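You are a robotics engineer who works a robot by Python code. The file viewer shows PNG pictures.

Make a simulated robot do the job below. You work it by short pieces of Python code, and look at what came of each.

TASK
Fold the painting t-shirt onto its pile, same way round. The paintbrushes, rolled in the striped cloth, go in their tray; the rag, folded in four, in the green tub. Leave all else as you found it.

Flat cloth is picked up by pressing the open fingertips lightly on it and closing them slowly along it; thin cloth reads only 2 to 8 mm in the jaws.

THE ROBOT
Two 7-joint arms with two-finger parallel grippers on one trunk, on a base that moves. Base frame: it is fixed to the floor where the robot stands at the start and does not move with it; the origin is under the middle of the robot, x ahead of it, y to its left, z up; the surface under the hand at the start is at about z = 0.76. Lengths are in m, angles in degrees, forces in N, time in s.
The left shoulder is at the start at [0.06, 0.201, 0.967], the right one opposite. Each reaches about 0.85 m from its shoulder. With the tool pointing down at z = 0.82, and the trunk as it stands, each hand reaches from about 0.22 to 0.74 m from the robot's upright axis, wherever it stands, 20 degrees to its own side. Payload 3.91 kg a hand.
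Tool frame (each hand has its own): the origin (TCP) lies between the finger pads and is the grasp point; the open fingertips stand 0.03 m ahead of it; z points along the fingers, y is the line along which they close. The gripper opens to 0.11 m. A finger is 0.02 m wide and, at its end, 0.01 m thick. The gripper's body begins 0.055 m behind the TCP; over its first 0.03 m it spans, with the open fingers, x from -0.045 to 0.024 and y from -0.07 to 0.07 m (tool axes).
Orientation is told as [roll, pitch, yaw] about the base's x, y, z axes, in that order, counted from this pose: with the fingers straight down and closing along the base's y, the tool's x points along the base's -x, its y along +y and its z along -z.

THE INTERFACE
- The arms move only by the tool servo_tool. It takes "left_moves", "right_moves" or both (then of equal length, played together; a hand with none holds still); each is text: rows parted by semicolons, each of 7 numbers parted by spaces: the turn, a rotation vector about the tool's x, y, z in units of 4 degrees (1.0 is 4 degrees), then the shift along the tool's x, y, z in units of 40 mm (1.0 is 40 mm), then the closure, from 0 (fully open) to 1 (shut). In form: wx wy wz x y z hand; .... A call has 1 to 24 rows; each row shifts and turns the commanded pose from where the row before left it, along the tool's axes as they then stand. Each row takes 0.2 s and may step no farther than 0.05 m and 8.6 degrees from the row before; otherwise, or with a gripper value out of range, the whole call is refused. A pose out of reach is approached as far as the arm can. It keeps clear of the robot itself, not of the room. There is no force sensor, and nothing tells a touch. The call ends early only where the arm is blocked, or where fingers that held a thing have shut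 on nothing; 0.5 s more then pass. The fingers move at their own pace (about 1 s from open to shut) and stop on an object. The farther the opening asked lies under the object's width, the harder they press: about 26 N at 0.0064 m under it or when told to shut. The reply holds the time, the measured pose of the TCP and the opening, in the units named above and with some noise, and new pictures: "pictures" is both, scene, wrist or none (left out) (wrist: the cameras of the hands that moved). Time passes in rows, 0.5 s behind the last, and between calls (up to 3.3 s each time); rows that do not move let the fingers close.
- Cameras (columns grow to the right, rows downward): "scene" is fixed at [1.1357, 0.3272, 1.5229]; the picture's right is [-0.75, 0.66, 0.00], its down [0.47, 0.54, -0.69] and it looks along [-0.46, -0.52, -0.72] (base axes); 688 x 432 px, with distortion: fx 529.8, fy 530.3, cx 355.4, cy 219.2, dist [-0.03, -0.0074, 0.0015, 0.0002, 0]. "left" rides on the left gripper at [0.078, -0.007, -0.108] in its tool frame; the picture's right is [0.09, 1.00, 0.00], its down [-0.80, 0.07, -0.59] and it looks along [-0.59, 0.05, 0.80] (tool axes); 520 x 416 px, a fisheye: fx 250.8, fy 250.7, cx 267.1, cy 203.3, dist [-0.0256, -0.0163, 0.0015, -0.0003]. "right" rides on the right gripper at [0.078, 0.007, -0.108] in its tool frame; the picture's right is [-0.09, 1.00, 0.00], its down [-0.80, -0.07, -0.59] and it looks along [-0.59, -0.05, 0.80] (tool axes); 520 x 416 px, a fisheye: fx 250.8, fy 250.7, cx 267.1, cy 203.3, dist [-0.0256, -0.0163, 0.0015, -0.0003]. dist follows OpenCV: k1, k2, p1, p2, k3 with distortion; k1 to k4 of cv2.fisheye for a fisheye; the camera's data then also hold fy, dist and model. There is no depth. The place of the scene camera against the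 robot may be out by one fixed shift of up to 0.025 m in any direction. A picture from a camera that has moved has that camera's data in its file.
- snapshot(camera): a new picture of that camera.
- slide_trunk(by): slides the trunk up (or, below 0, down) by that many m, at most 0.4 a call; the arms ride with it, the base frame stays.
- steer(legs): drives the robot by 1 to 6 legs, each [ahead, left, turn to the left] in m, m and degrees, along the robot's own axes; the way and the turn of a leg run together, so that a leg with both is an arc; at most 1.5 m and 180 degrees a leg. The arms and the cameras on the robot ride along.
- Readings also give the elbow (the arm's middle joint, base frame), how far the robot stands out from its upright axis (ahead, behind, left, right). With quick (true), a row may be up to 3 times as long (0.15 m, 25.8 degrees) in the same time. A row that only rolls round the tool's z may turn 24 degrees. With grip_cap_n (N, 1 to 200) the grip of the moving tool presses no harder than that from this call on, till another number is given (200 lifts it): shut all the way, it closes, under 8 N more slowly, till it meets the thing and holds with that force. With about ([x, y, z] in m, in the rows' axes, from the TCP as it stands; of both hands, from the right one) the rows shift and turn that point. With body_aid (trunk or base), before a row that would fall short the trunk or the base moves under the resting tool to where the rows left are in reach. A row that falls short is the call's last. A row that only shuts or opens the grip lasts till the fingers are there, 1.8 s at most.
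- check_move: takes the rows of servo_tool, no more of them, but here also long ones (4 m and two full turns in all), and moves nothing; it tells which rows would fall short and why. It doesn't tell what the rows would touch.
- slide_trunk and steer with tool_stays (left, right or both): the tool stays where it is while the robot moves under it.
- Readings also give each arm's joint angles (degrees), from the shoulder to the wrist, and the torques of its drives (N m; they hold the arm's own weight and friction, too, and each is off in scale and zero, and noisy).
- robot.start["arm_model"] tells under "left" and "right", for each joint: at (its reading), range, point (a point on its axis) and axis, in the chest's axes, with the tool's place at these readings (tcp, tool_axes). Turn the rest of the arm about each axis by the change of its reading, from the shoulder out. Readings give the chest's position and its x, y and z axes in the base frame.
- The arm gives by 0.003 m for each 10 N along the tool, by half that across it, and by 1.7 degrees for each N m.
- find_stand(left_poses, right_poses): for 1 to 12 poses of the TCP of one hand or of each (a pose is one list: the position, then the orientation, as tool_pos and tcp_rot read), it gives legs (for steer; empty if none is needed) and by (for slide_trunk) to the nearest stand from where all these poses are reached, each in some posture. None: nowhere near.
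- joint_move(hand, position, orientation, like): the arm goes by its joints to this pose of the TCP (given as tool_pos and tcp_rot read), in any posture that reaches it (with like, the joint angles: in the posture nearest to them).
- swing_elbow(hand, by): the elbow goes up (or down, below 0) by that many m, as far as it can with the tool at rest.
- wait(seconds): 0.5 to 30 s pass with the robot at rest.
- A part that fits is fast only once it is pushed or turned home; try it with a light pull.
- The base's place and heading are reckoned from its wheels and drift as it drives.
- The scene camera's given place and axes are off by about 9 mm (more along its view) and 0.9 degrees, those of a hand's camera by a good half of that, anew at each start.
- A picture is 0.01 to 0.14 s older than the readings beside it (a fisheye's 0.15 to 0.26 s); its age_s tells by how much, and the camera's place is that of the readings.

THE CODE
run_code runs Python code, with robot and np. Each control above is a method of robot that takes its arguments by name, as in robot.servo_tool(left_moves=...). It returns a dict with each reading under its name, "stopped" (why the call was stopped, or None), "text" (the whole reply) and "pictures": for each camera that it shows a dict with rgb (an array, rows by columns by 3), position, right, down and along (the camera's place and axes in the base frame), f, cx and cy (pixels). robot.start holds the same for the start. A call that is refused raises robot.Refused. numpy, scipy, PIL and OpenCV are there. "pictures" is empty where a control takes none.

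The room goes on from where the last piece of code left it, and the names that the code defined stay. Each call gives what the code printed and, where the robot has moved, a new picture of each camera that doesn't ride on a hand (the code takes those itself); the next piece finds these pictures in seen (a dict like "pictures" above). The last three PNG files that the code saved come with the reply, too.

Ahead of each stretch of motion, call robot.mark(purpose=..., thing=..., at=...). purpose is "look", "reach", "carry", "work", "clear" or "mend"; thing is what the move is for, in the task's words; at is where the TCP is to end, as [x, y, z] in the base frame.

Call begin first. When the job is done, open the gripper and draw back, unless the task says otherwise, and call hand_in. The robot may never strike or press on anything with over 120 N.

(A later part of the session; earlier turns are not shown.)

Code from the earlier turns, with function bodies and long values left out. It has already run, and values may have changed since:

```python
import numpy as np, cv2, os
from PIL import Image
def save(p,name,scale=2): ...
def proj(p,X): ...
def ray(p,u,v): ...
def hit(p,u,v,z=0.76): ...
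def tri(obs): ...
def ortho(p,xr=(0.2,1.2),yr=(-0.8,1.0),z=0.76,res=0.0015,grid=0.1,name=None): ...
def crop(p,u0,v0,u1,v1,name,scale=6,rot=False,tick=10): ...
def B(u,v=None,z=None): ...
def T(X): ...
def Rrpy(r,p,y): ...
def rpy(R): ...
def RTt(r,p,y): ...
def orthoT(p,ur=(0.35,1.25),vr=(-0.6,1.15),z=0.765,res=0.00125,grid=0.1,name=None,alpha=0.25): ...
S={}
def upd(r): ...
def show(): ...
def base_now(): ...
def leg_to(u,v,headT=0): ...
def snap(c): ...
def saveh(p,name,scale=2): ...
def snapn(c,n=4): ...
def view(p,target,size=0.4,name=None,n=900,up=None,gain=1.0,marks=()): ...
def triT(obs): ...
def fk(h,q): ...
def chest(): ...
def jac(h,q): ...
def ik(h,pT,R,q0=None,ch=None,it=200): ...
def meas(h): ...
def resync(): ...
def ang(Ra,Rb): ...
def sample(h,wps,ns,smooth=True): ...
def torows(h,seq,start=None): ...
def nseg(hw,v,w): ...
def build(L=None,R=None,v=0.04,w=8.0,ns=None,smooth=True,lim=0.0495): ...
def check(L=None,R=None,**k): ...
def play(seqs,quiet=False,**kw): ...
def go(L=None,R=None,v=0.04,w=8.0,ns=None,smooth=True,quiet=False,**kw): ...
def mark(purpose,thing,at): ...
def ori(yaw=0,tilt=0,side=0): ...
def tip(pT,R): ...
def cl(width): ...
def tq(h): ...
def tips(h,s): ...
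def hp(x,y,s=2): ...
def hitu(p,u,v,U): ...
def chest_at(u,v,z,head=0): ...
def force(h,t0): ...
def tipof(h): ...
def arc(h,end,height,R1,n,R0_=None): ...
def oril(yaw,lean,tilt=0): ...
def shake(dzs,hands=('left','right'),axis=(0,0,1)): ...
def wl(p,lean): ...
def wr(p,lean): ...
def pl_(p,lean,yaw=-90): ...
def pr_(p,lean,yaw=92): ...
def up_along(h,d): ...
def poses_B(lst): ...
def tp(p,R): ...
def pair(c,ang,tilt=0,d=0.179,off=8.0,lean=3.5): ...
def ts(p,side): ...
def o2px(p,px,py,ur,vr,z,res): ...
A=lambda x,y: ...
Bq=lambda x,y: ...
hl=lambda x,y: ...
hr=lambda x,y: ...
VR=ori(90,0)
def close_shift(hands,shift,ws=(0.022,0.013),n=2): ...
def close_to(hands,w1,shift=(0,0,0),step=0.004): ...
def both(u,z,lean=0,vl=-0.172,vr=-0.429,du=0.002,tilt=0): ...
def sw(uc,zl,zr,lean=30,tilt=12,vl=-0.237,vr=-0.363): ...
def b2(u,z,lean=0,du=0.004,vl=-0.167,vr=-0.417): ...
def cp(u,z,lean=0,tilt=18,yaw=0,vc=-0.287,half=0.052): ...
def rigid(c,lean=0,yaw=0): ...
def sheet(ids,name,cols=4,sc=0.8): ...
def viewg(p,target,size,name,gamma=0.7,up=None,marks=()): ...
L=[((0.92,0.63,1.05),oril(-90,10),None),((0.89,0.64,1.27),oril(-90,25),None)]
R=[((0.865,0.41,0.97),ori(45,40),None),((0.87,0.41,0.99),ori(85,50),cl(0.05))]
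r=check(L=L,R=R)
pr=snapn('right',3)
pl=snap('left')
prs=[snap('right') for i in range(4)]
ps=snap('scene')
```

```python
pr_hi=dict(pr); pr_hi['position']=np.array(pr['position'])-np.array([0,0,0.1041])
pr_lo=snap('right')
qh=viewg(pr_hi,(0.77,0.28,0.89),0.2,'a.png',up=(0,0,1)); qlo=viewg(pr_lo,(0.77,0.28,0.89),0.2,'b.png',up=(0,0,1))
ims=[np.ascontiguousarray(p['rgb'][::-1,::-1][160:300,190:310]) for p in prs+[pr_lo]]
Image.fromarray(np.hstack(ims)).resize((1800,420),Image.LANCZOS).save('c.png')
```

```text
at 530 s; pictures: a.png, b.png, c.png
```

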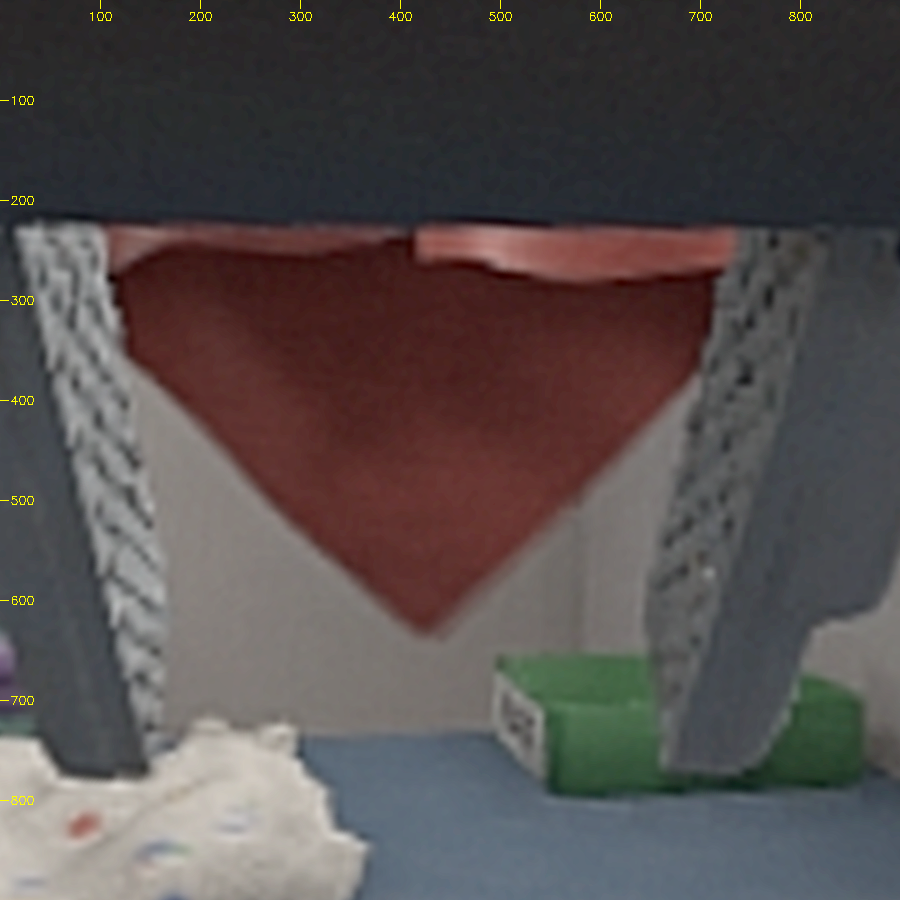

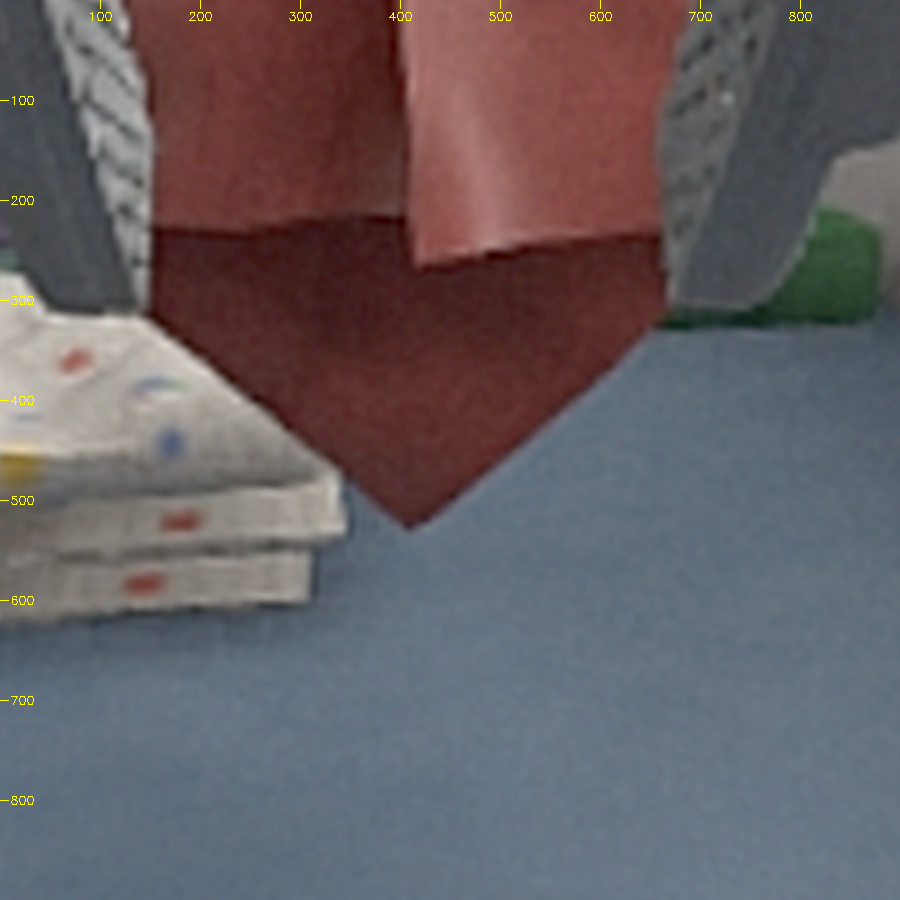

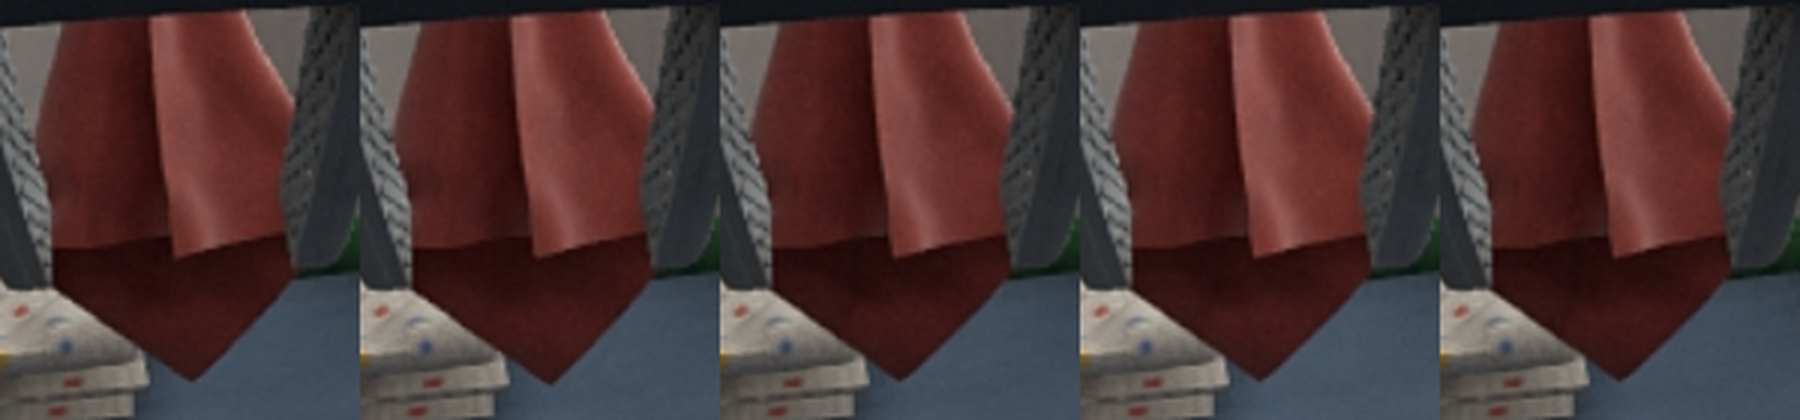

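```python
for n,a,b in [('Y',(416,261),(417,267)),('Yhem1',(490,266),(490,252)),('Yhem2',(580,282),(575,238)),('Yhem3',(670,276),(655,235)),('Zhem',(400,237),(395,216)),('Zhem2',(300,254),(300,225)),('Zhem3',(180,245),(180,229)),('W',(428,637),(412,532))]:
    print(n,triT([(qh,*a),(qlo,*b)]))
print(meas('left'), tipof('left'))
for yaw,tilt in [(0,60),(20,60),(30,70),(45,60)]:
    R_=ori(yaw,tilt); print(yaw,tilt,ik('right',tip((0.785,0.28,0.93),R_),R_))
```

```text
Y (array([0.7625, 0.2787, 0.9317]), array([0.0002, 0.0002]))
Yhem1 (array([0.7807, 0.291 , 0.9321]), array([0.0002, 0.0002]))
Yhem2 (array([0.8056, 0.3122, 0.9307]), array([0.0012, 0.0012]))
Yhem3 (array([0.8249, 0.3057, 0.9319]), array([0.0028, 0.0028]))
Zhem (array([0.7606, 0.2986, 0.9393]), array([0.0003, 0.0003]))
Zhem2 (array([0.7389, 0.3084, 0.9361]), array([0.0007, 0.0007]))
Zhem3 (array([0.7115, 0.3017, 0.937 ]), array([0.0012, 0.0012]))
W (array([0.7745, 0.3718, 0.8357]), array([0.0023, 0.0023]))
(array([0.76105732, 0.30490938, 1.1659    ]), array([[ 0.25037962,  0.87762443,  0.40876082],
       [ 0.96814617, -0.22620723, -0.10734658],
       [-0.00174533,  0.42261762, -0.90630641]])) [0.77367813 0.30488616 1.13781081]
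0 60 (array([-24. ,  66.8,   6.8, 101.2,  44.9, -57.2, -37.5]), 0.0001)
20 60 (array([-13.3,  62.2,   7.4, 106.7,  16.3, -45.7, -34.7]), 0.0)
30 70 (array([ 10.3,  69.7,  25.7, 107.6,  -8.2, -50.3, -46.4]), 0.0)
45 60 (array([  7.4,  61. ,  19.1, 102.4, -25. , -23.6, -29.9]), 0.0002)
at 530 s; pictures: none, as the robot has not moved
```

```python
RY=ori(33,62); zt=T(RY[:,2]); nY=np.array([-np.sin(np.radians(33)),np.cos(np.radians(33)),0])
tY=np.array([0.780,0.290,0.940])-0.007*nY
mark('reach','rag',tip(tY,RY))
R=[(*tp(tY-0.10*zt-0.035*nY,ori(50,58)),cl(0.035)),(*tp(tY-0.05*zt,RY),cl(0.03))]
r=check(R=R); print(r['text'][:200])
go(R=R,ns=[5,4])
pr2=snap('right'); ps=snap('scene'); saveh(pr2,'r.png'); q2=viewg(pr2,(0.77,0.285,0.935),0.12,'a.png',up=(0,0,1),marks=[(0.7625,0.2787,0.9317),tY]); save(ps,'s.png')
```

```text
rows [5, 3] | every row is in reach
every row is in reach
rows 9 err mm/deg {'right': (array([0.6, 1.4, 0.1]), np.float64(0.1))}
left T [0.7611 0.3056 1.1658] rpyT [ 25.   -0.2 -90.3] w 0.0026 q [-33.6, 33.7, -11.1, 82.4, -27.3, 51.4, -54.9] elbT [0.41 0.45 1.44]
right T [0.7252 0.247  0.9777] rpyT [ -0.2 -61.9  33.2] w 0.0298 q [-1.6, 53.2, 13.0, 117.0, -4.4, -41.0, -33.4] elbT [ 0.52 -0.01  1.34]
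base T [0.188 0.248] head 0.4 chest z 1.1438 clock 532.5 stopped None
at 533 s; pictures: scene, r.png, a.png, s.png
```

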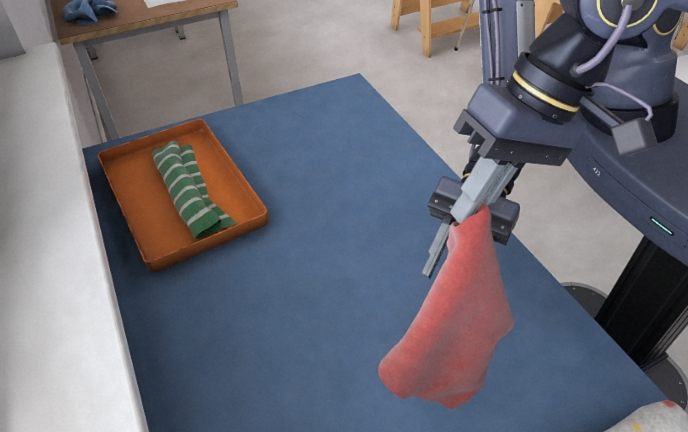

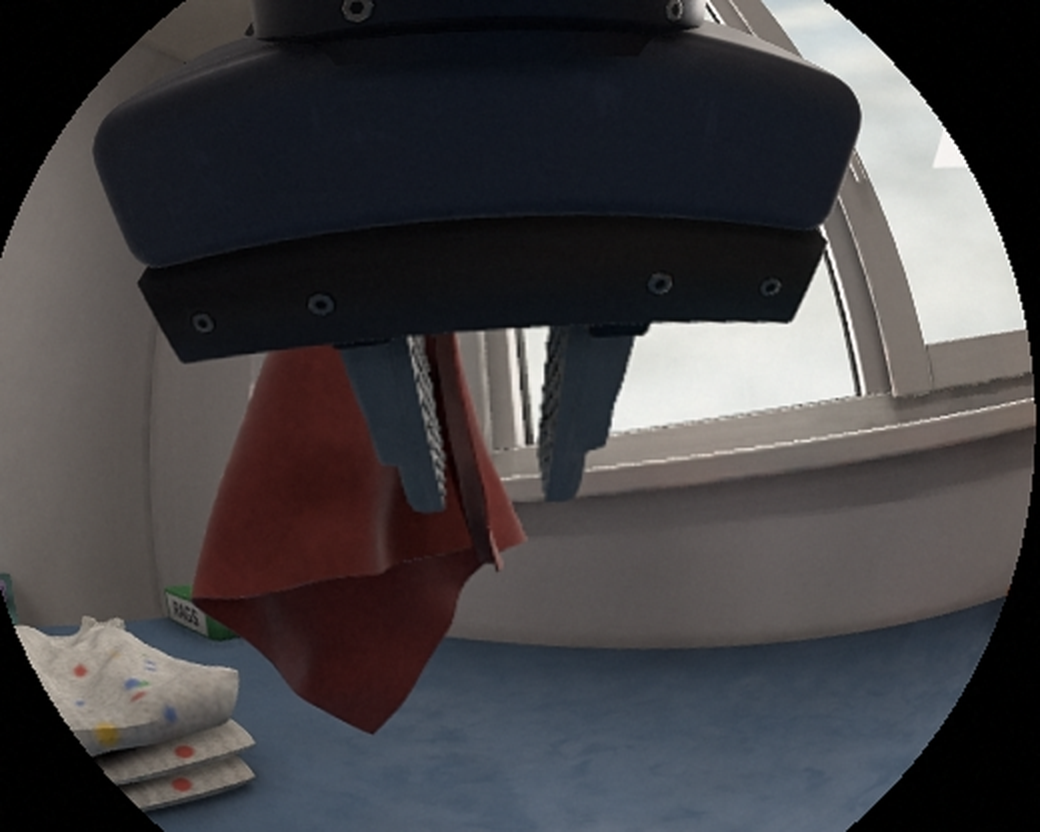

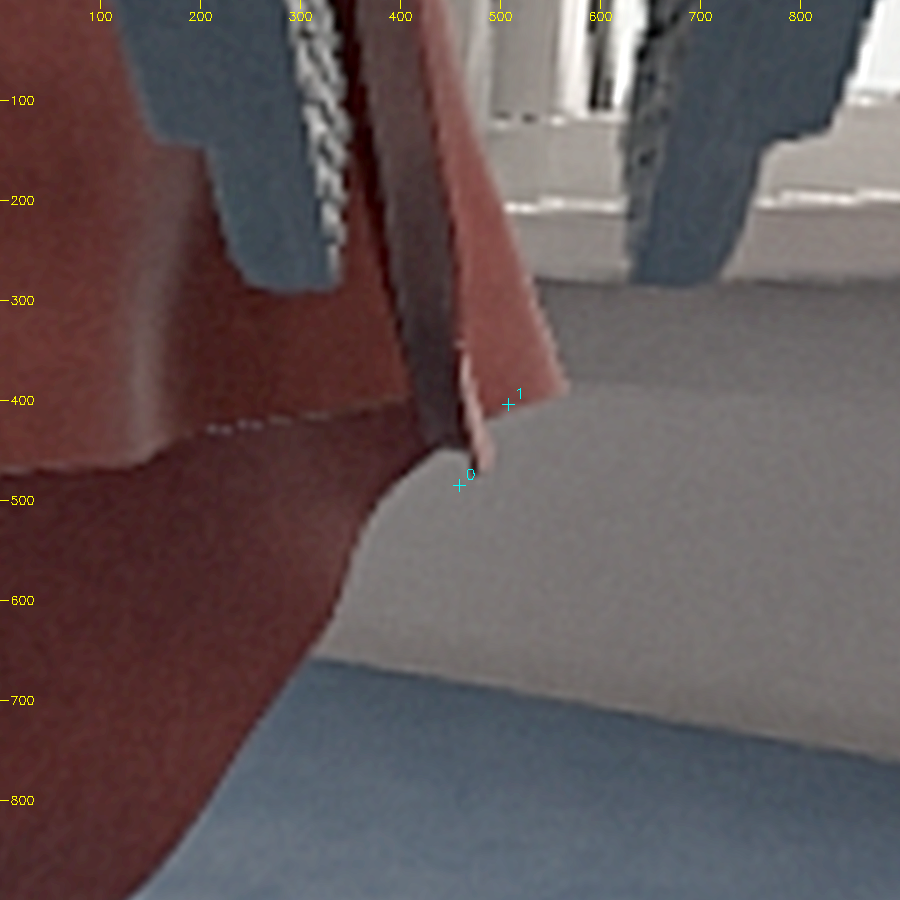

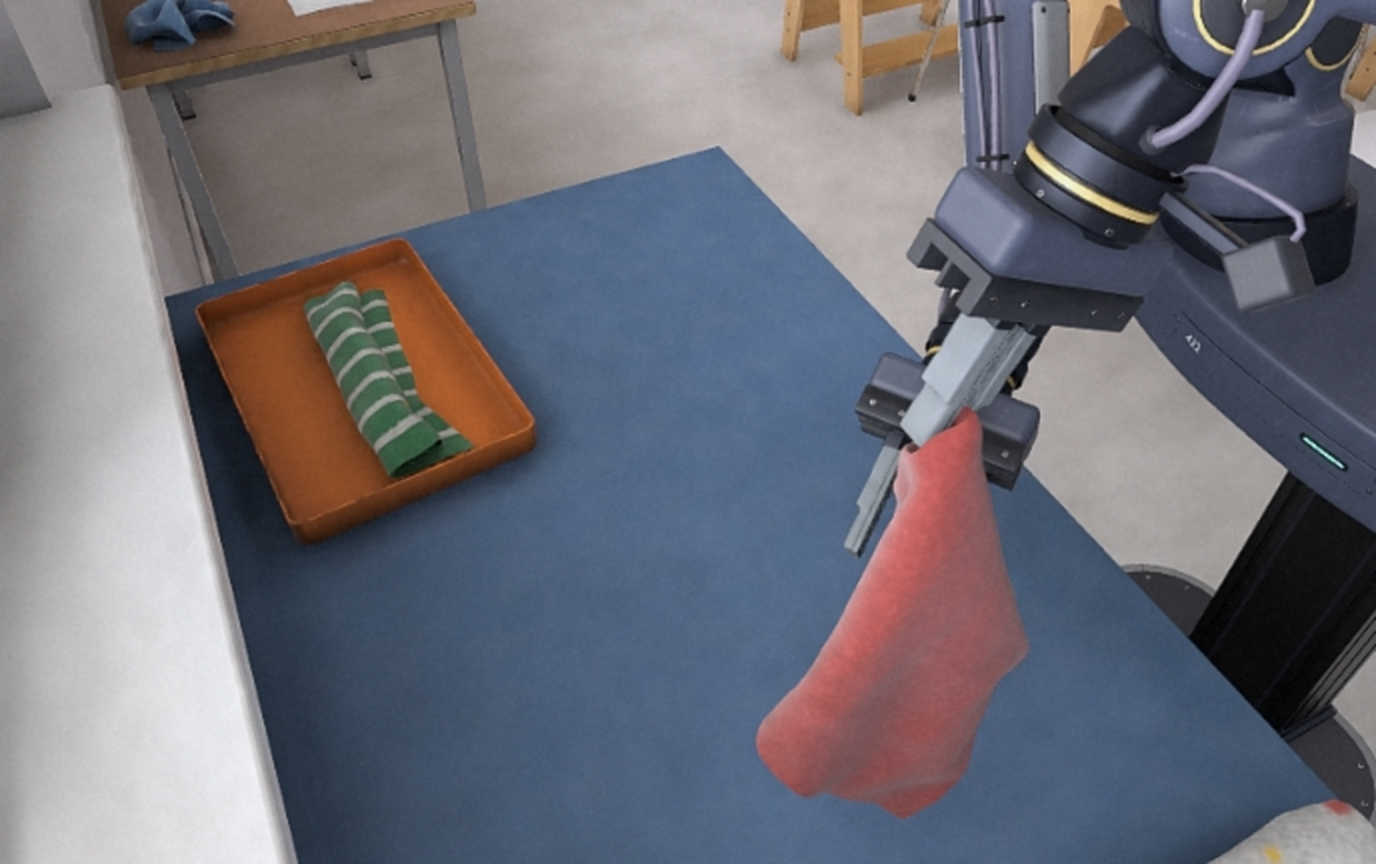

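```python
Y,e=triT([(q2,480,473),(qlo,417,267)]); print(Y,e)
print('Z at Y-wing',triT([(q2,400,400),(qlo,450,218)]))
dY=np.array([np.cos(np.radians(33)),np.sin(np.radians(33)),0])
tY=Y+0.018*dY+np.array([0,0,0.008])-0.003*nY; print(tY)
go(R=[(*tp(tY,RY),cl(0.03))],ns=[4])
pr3=snap('right'); saveh(pr3,'r0.png')
go(R=[(None,None,cl(0.018)),(None,None,1.0)],ns=[2,1],smooth=False)
pr3=snap('right'); saveh(pr3,'r.png')
```

```text
[0.7623 0.2754 0.933 ] [0.0006 0.0006]
Z at Y-wing (array([0.772 , 0.2944, 0.9402]), array([0.0009, 0.0009]))
[0.77902999 0.28268749 0.941     ]
rows 4 err mm/deg {'right': (array([ 0.3,  1. , -0.4]), np.float64(0.2))}
left T [0.7612 0.3058 1.1657] rpyT [ 25.   -0.2 -90.3] w 0.0026 q [-33.6, 33.7, -11.1, 82.4, -27.4, 51.4, -54.9] elbT [0.41 0.45 1.44]
right T [0.7571 0.2692 0.9547] rpyT [ -0.1 -61.9  33.3] w 0.0298 q [-3.3, 59.6, 12.4, 108.2, -4.2, -38.6, -33.6] elbT [0.55 0.   1.31]
base T [0.188 0.248] head 0.4 chest z 1.1438 clock 534.2 stopped None
rows 3 err mm/deg {'right': (array([-0. ,  1.7,  0.6]), np.float64(0.3))}
left T [0.7611 0.3057 1.1658] rpyT [ 25.   -0.2 -90.3] w 0.0026 q [-33.6, 33.7, -11.1, 82.4, -27.4, 51.4, -54.9] elbT [0.41 0.45 1.44]
right T [0.7568 0.27   0.9557] rpyT [  0.1 -61.8  33.1] w 0.0019 q [-3.5, 59.5, 12.4, 108.2, -3.9, -38.3, -33.6] elbT [0.54 0.01 1.31]
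base T [0.188 0.248] head 0.4 chest z 1.1438 clock 536.7 stopped None
at 537 s; pictures: scene, r0.png, r.png
```

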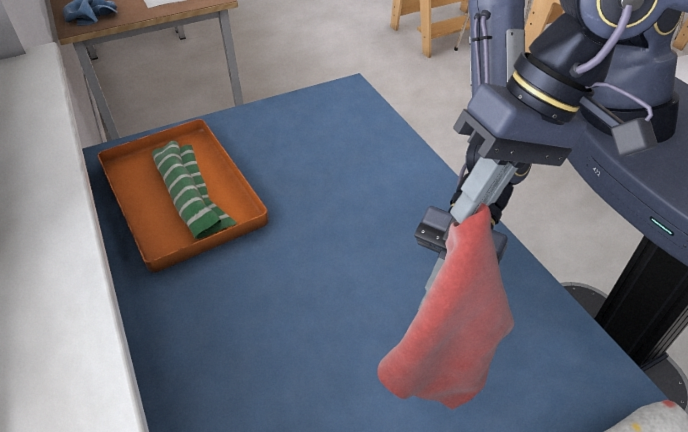

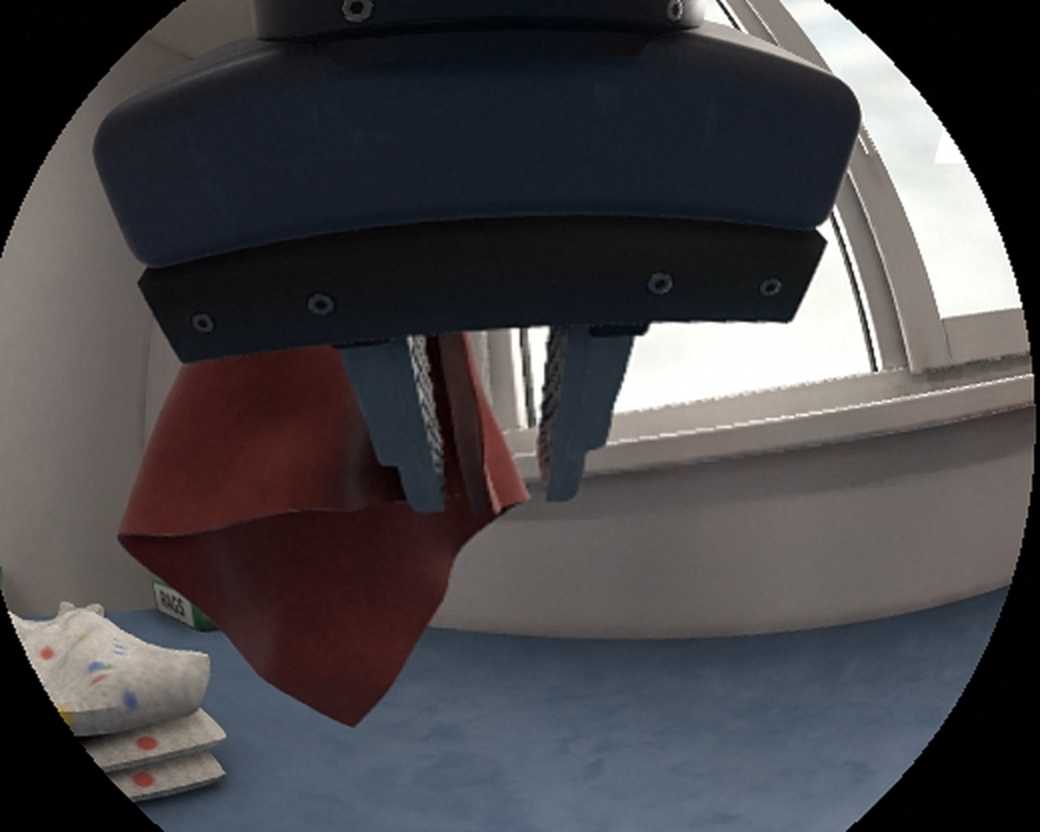

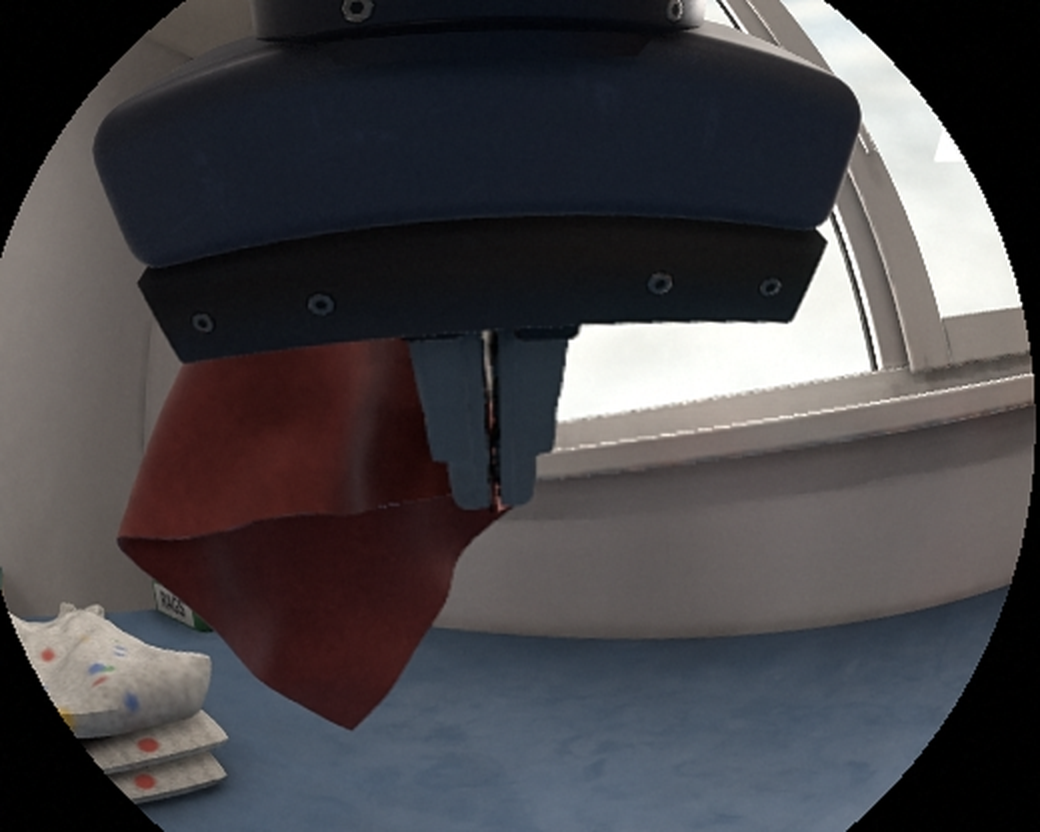

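```python
print(np.linalg.norm(tipof('left')-tipof('right')))
L=[];R=[]
for el,mid,RL_,RR_,d in [(60,(0.745,0.272,1.05),oril(-118,18),ori(58,44),0.188),(30,(0.70,0.255,1.06),oril(-150,9),ori(78,22),0.188),(0,(0.65,0.25,1.06),ori(-180,0),ori(90,0),0.192)]:
    dv=np.array([0,np.cos(np.radians(el)),np.sin(np.radians(el))])*d/2
    L.append((*tp(np.array(mid)+dv,RL_),None)); R.append((*tp(np.array(mid)-dv,RR_),None))
r=check(L=L,R=R); print(r['text'][:500])
q=None
for p_,R_,_ in L: q,e=ik('left',p_,R_,q); print(q,e)
if 'every row' in r['text']:
    mark('work','rag',L[-1][0])
    go(L=L,R=R,ns=[5,5,6])
    pl=snap('left'); pr=snap('right'); ps=snap('scene'); saveh(pl,'l.png'); saveh(pr,'r.png'); view(ps,(0.65,0.25,0.97),0.45,'s.png')
```

```text
0.19813106140291684
rows [4, 5, 4] | every row is in reach
every row is in reach
[-27.8  32.2  -3.9  83.1 -27.4  58.7 -83.5] 0.0
[ -20.7   30.2    3.5   88.1  -26.6   63.9 -115.7] 0.0
[ -13.8   30.9    9.7   95.7  -26.2   64.3 -144. ] 0.0
rows 16 err mm/deg {'left': (array([0.7, 0.1, 0.6]), np.float64(0.2)), 'right': (array([0.3, 0.7, 0.8]), np.float64(0.2))}
left T [0.6507 0.3461 1.0906] rpyT [-1.000e-01 -1.000e-01 -1.798e+02] w 0.0026 q [-13.1, 30.8, 10.7, 95.7, -26.8, 64.8, -143.5] elbT [0.42 0.51 1.43]
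right T [0.6503 0.1547 1.0908] rpyT [ 0.   0.2 90. ] w 0.0019 q [1.5, 34.0, 31.8, 95.8, -37.8, 69.7, -44.3] elbT [ 0.44 -0.05  1.41]
base T [0.188 0.248] head 0.4 chest z 1.1438 clock 540.9 stopped None
at 543 s; pictures: scene, l.png, r.png, s.png
```

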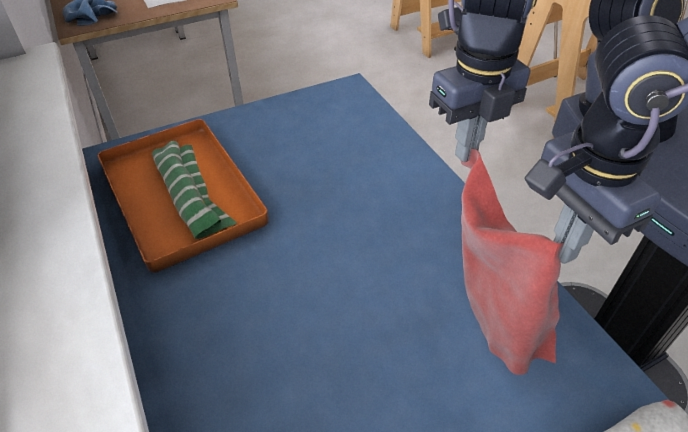

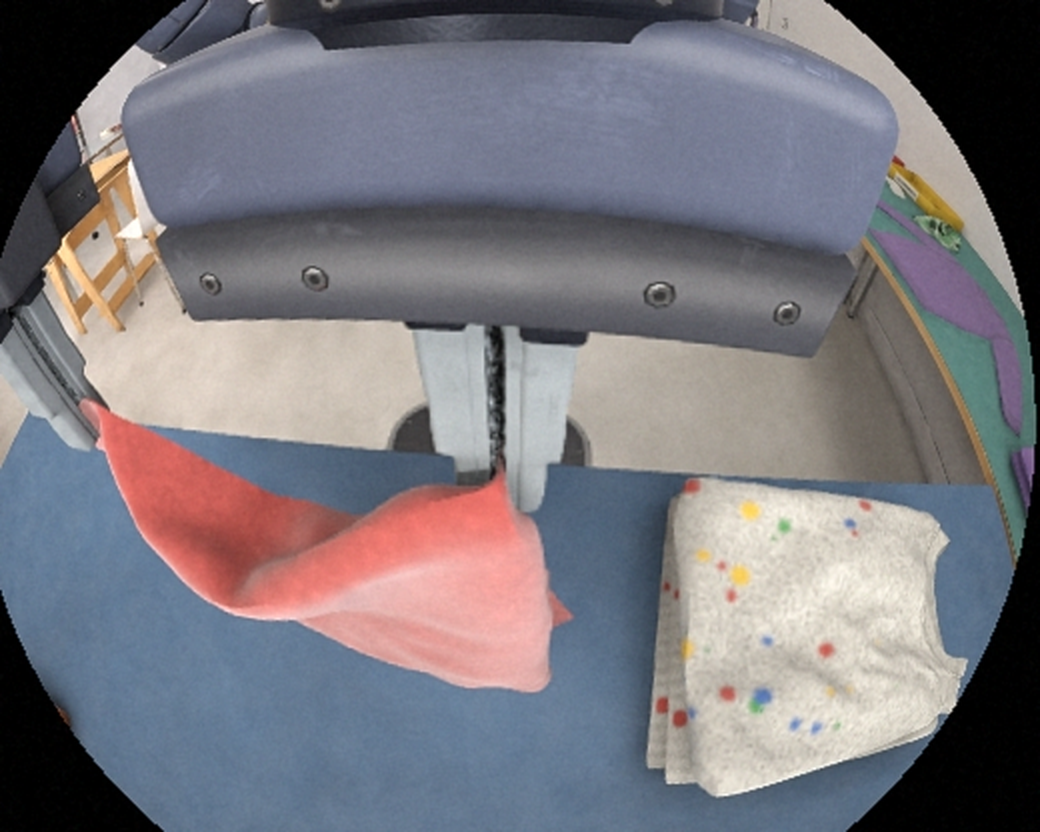

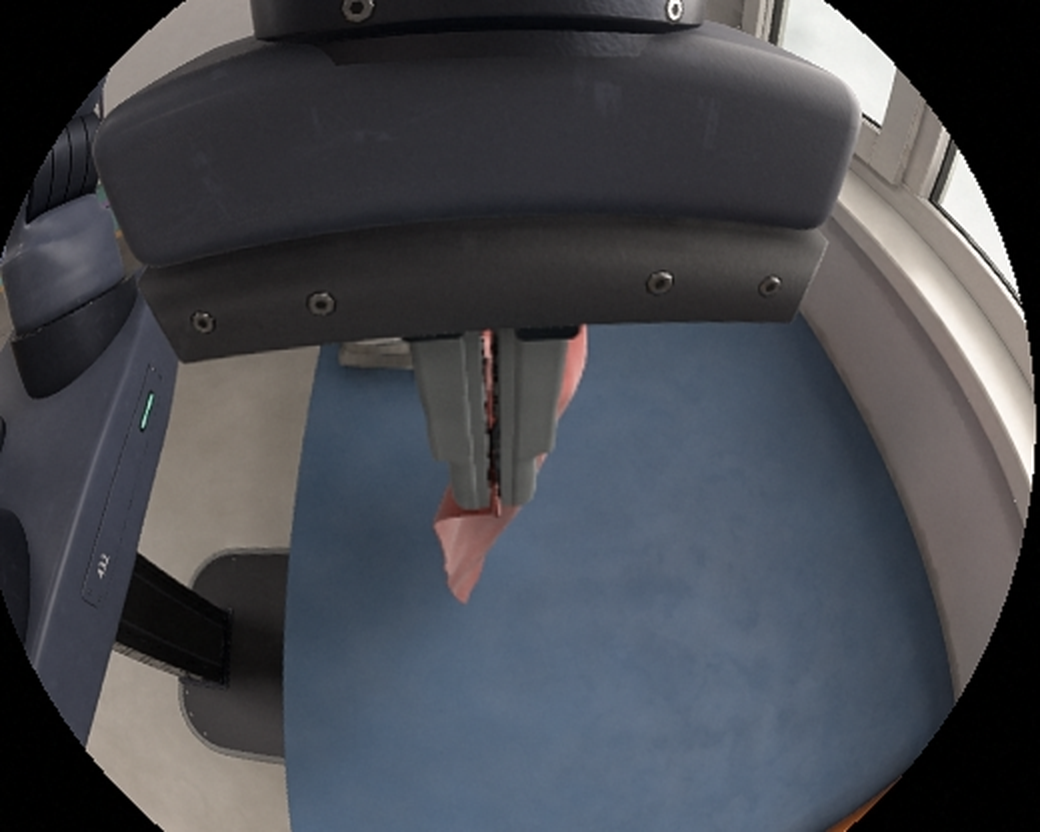

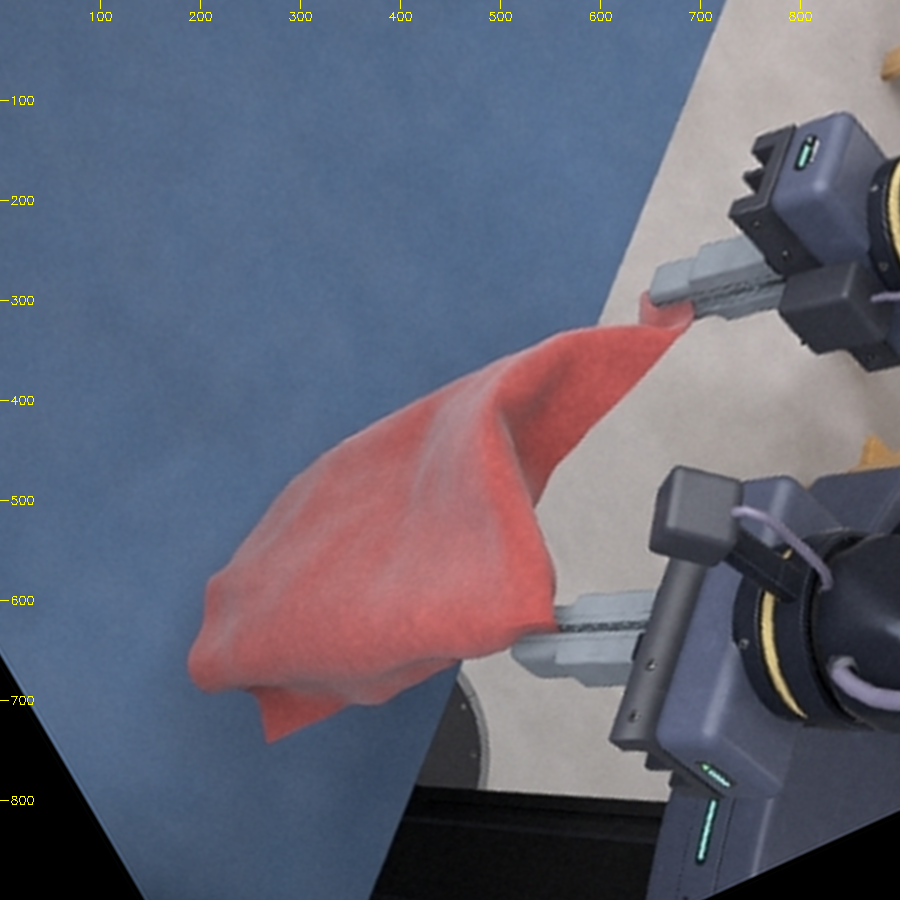

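```python
pl=snapn('left',3); ps=snapn('scene',3)
ql=viewg(pl,(0.65,0.27,1.02),0.26,'a.png',up=(-1,0,1),marks=[tipof('left'),tipof('right')]); qs=viewg(ps,(0.65,0.26,1.0),0.3,'b.png',up=(0,0,1),marks=[tipof('left'),tipof('right')])
pr=snapn('right',3); qr=viewg(pr,(0.65,0.17,1.0),0.2,'c.png',up=(0,1,1),marks=[tipof('left'),tipof('right')])
```

```text
at 544 s; pictures: a.png, b.png, c.png
```

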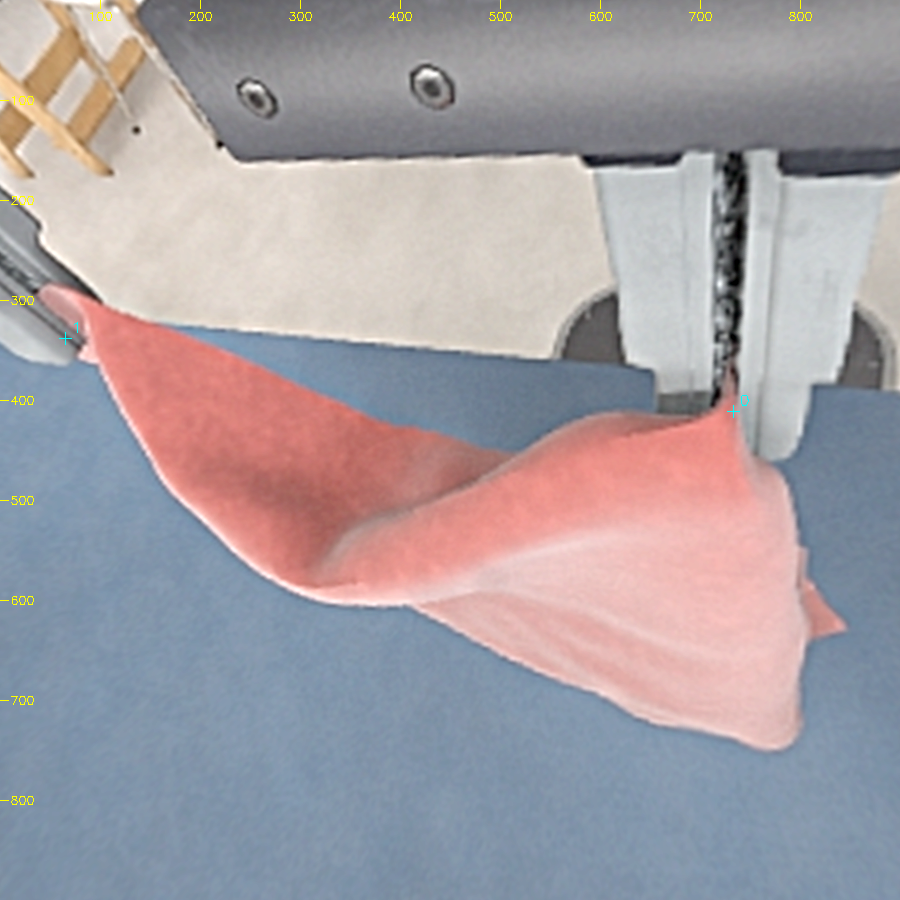

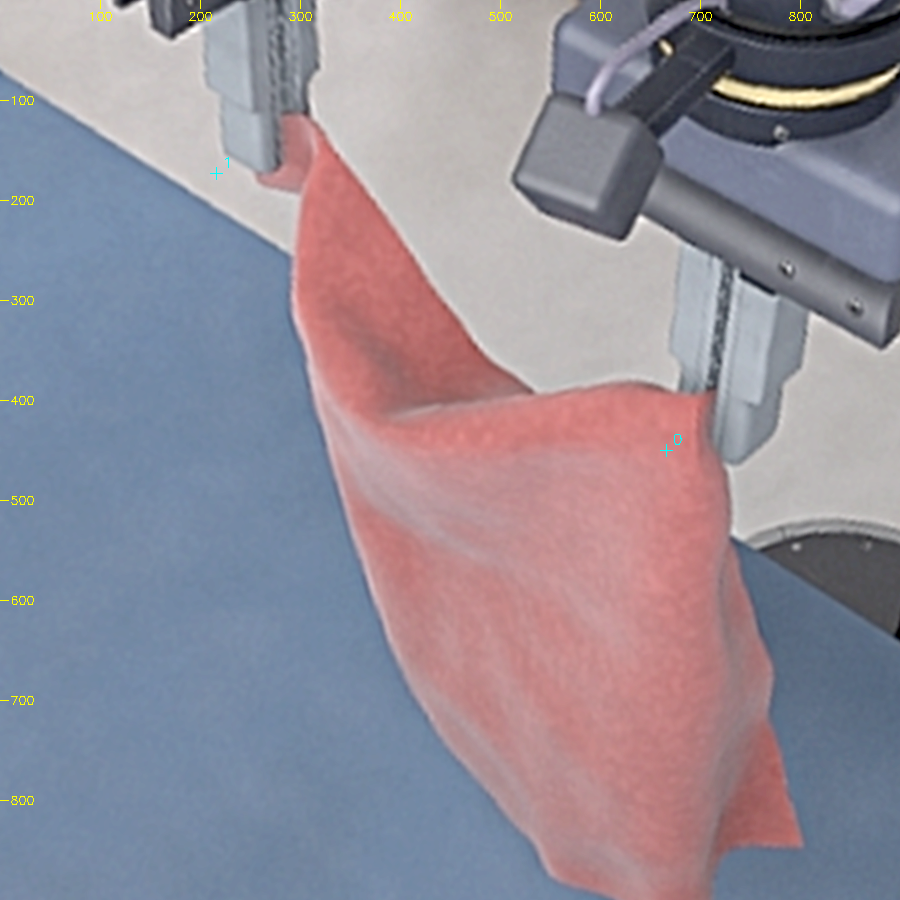

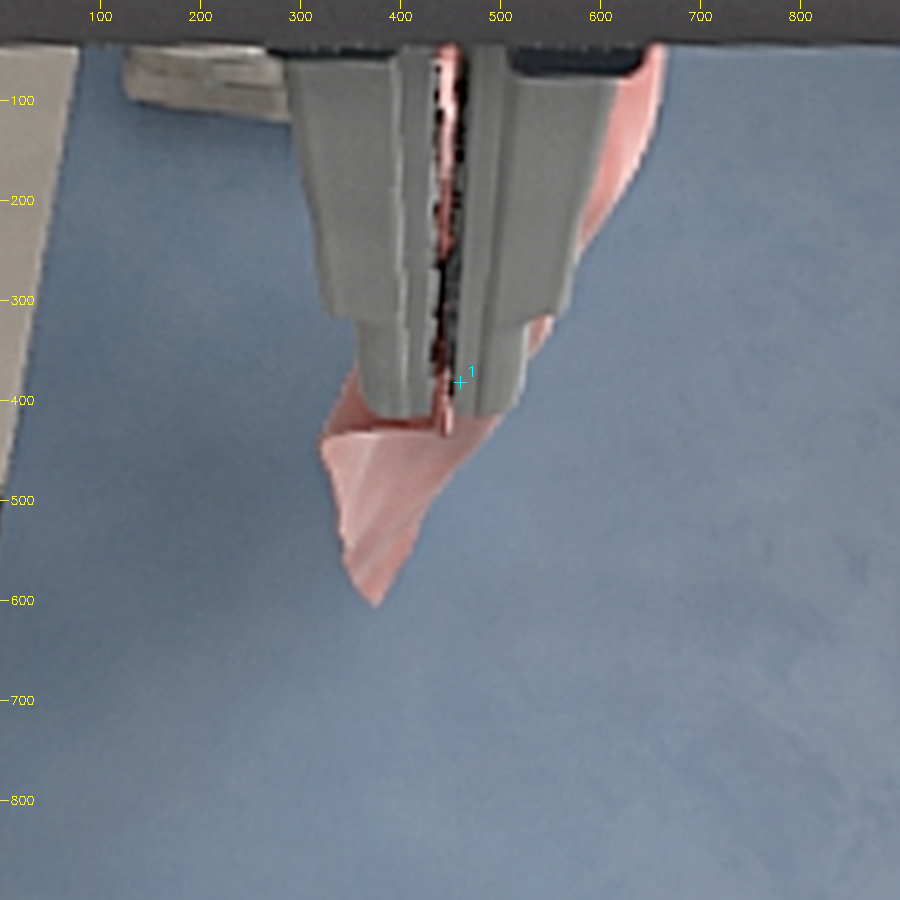

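```python
go(L=[(*tp((0.65,0.357,1.06),ori(-195,0)),None)],R=[(*tp((0.65,0.143,1.06),VR),None)],ns=[4])
pl=snapn('left',2); ps=snapn('scene',2); pr=snap('right')
ql=viewg(pl,(0.65,0.27,1.02),0.28,'a.png',up=(-1,0,1),marks=[tipof('left'),tipof('right')]); qs=viewg(ps,(0.65,0.26,0.96),0.36,'b.png',up=(0,0,1),marks=[tipof('left'),tipof('right')])
saveh(pr,'r.png'); print(S['left_joint torques'],S['right_joint torques'])
```

```text
rows 4 err mm/deg {'left': (array([-0.1,  0.4, -0.2]), np.float64(0.1)), 'right': (array([0.4, 0.7, 0.2]), np.float64(0.1))}
left T [0.6499 0.3574 1.0898] rpyT [1.000e-01 0.000e+00 1.651e+02] w 0.0026 q [-10.6, 29.8, 12.0, 96.6, -27.3, 64.5, -159.5] elbT [0.42 0.52 1.43]
right T [0.6504 0.1437 1.0902] rpyT [ 0.   0.1 89.9] w 0.0019 q [3.0, 33.0, 31.8, 96.4, -37.6, 69.4, -45.8] elbT [ 0.44 -0.06  1.41]
base T [0.188 0.248] head 0.4 chest z 1.1432 clock 545.8 stopped None
[-4.7, -11.02, 2.13, -5.9, -0.16, -0.09, -0.05] [-4.6, -8.06, 5.36, -5.61, -0.06, 0.05, 0.06]
at 546 s; pictures: scene, a.png, b.png, r.png
```

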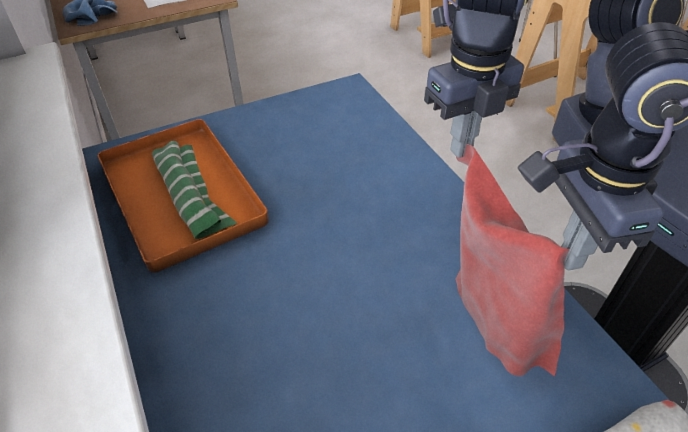

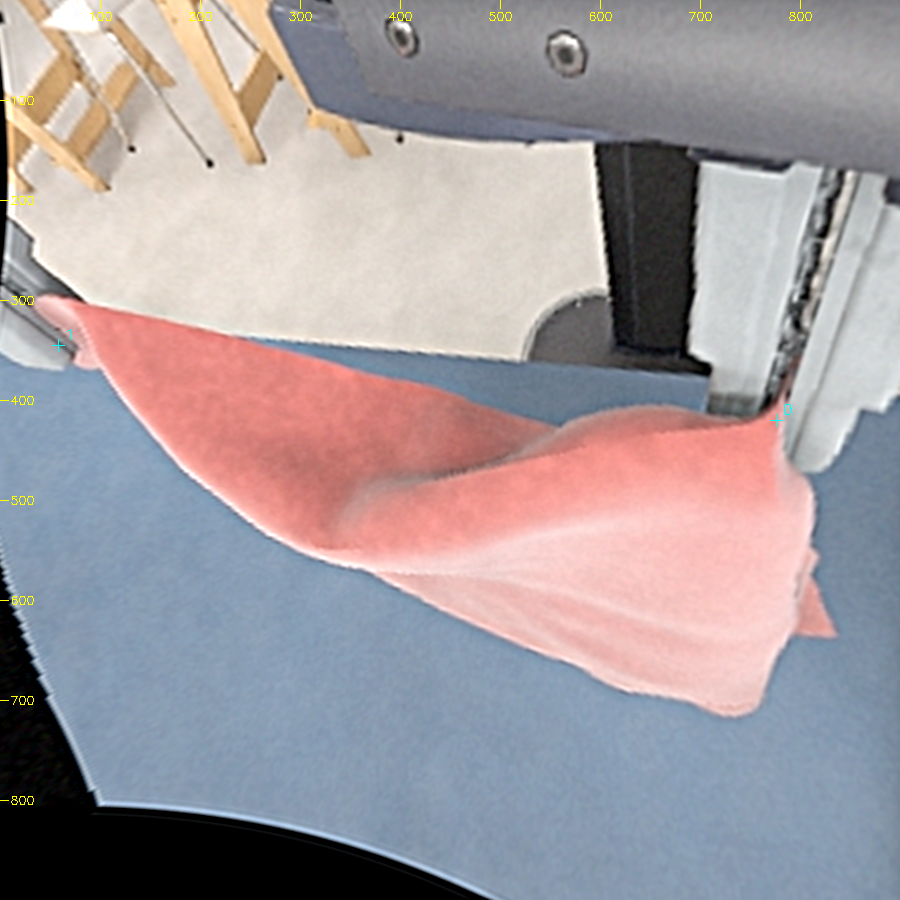

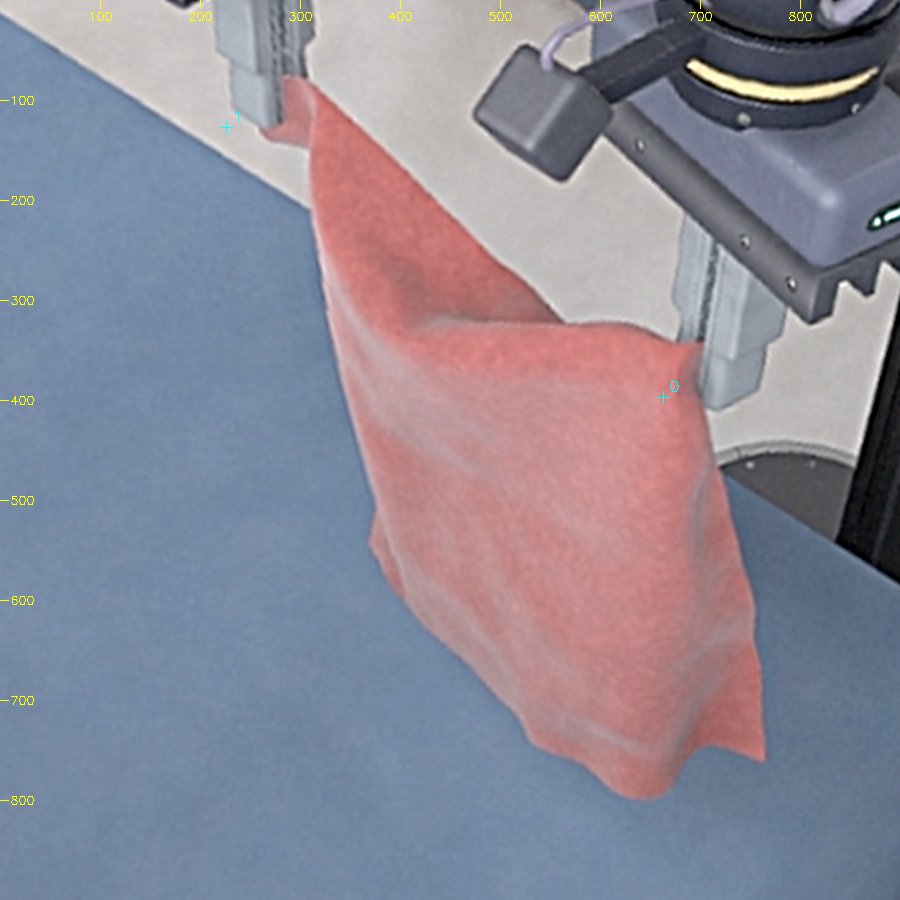

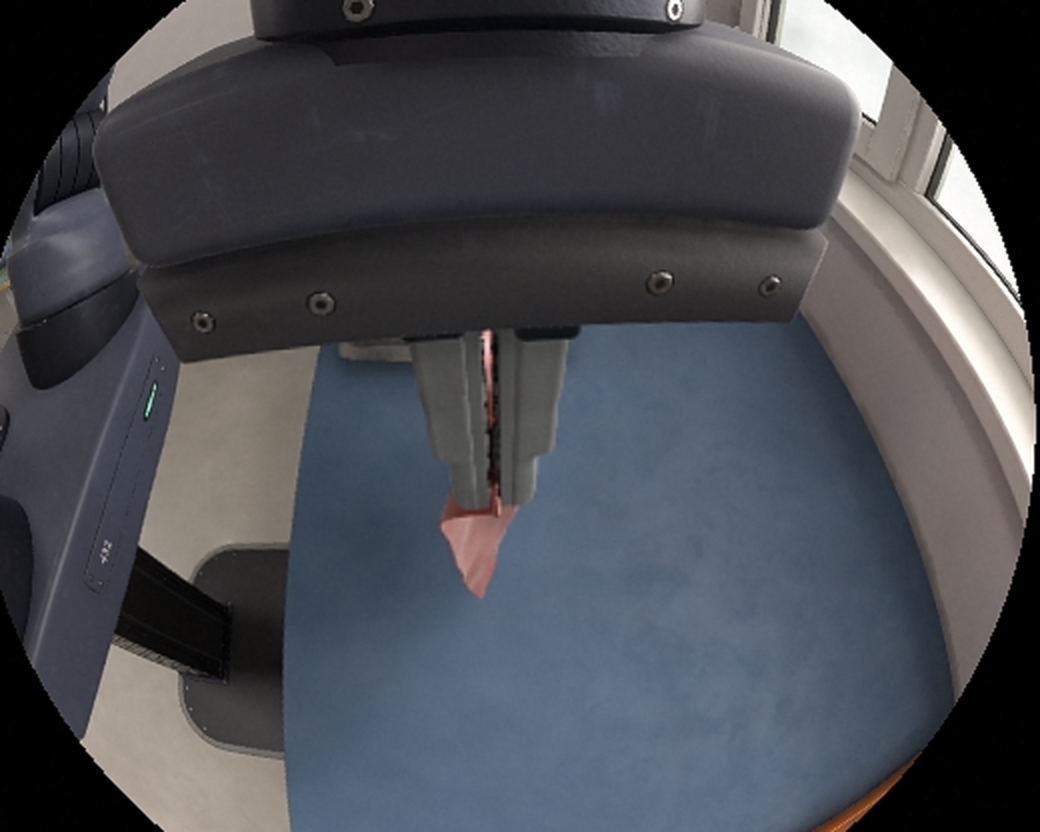

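```python
ox=-46
print('Z',triT([(ql,837,637),(qs,765+ox,760)]))
print('W',triT([(pr,*hp(482,597)),(qs,370+ox,545)]))
print('cowl',triT([(ql,345,520),(qs,410+ox,325)]))
print('bulge bottom',triT([(ql,740,715),(qs,645+ox,798)]))
print('Rexit',triT([(ql,75,303),(qs,315+ox,85)]))
# hem: intersect planes
def curve3(qA,ptsA,qB,ptsB):
    out=[]; PB=np.array(ptsB,float); dense=np.vstack([np.linspace(PB[i],PB[i+1],30) for i in range(len(PB)-1)])
    for a in ptsA:
        best=min(((triT([(qA,*a),(qB,*b)])) for b in dense),key=lambda t:t[1].sum()); out.append(best)
    return out
for o in curve3(ql,[(150,315),(250,338),(350,365),(450,395),(550,427)],qs,[(315+ox,85),(380+ox,150),(450+ox,215),(500+ox,265),(565+ox,322)]): print(o)
```

```text
Z (array([0.65  , 0.4038, 0.8836]), array([0., 0.]))
W (array([0.6403, 0.1762, 0.8229]), array([0.0048, 0.0048]))
cowl (array([0.6886, 0.2585, 1.0544]), array([0.0038, 0.0038]))
bulge bottom (array([0.687 , 0.3727, 0.8657]), array([0.0011, 0.0011]))
Rexit (array([0.6376, 0.1538, 1.0738]), array([0.0042, 0.0042]))
(array([0.6512, 0.203 , 1.0836]), array([0., 0.]))
(array([0.648 , 0.226 , 1.0714]), array([0., 0.]))
(array([0.647 , 0.2517, 1.0607]), array([0., 0.]))
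(array([0.6521, 0.2821, 1.0594]), array([0., 0.]))
(array([0.6728, 0.3145, 1.0851]), array([0.0023, 0.0023]))
at 546 s; pictures: none, as the robot has not moved
```

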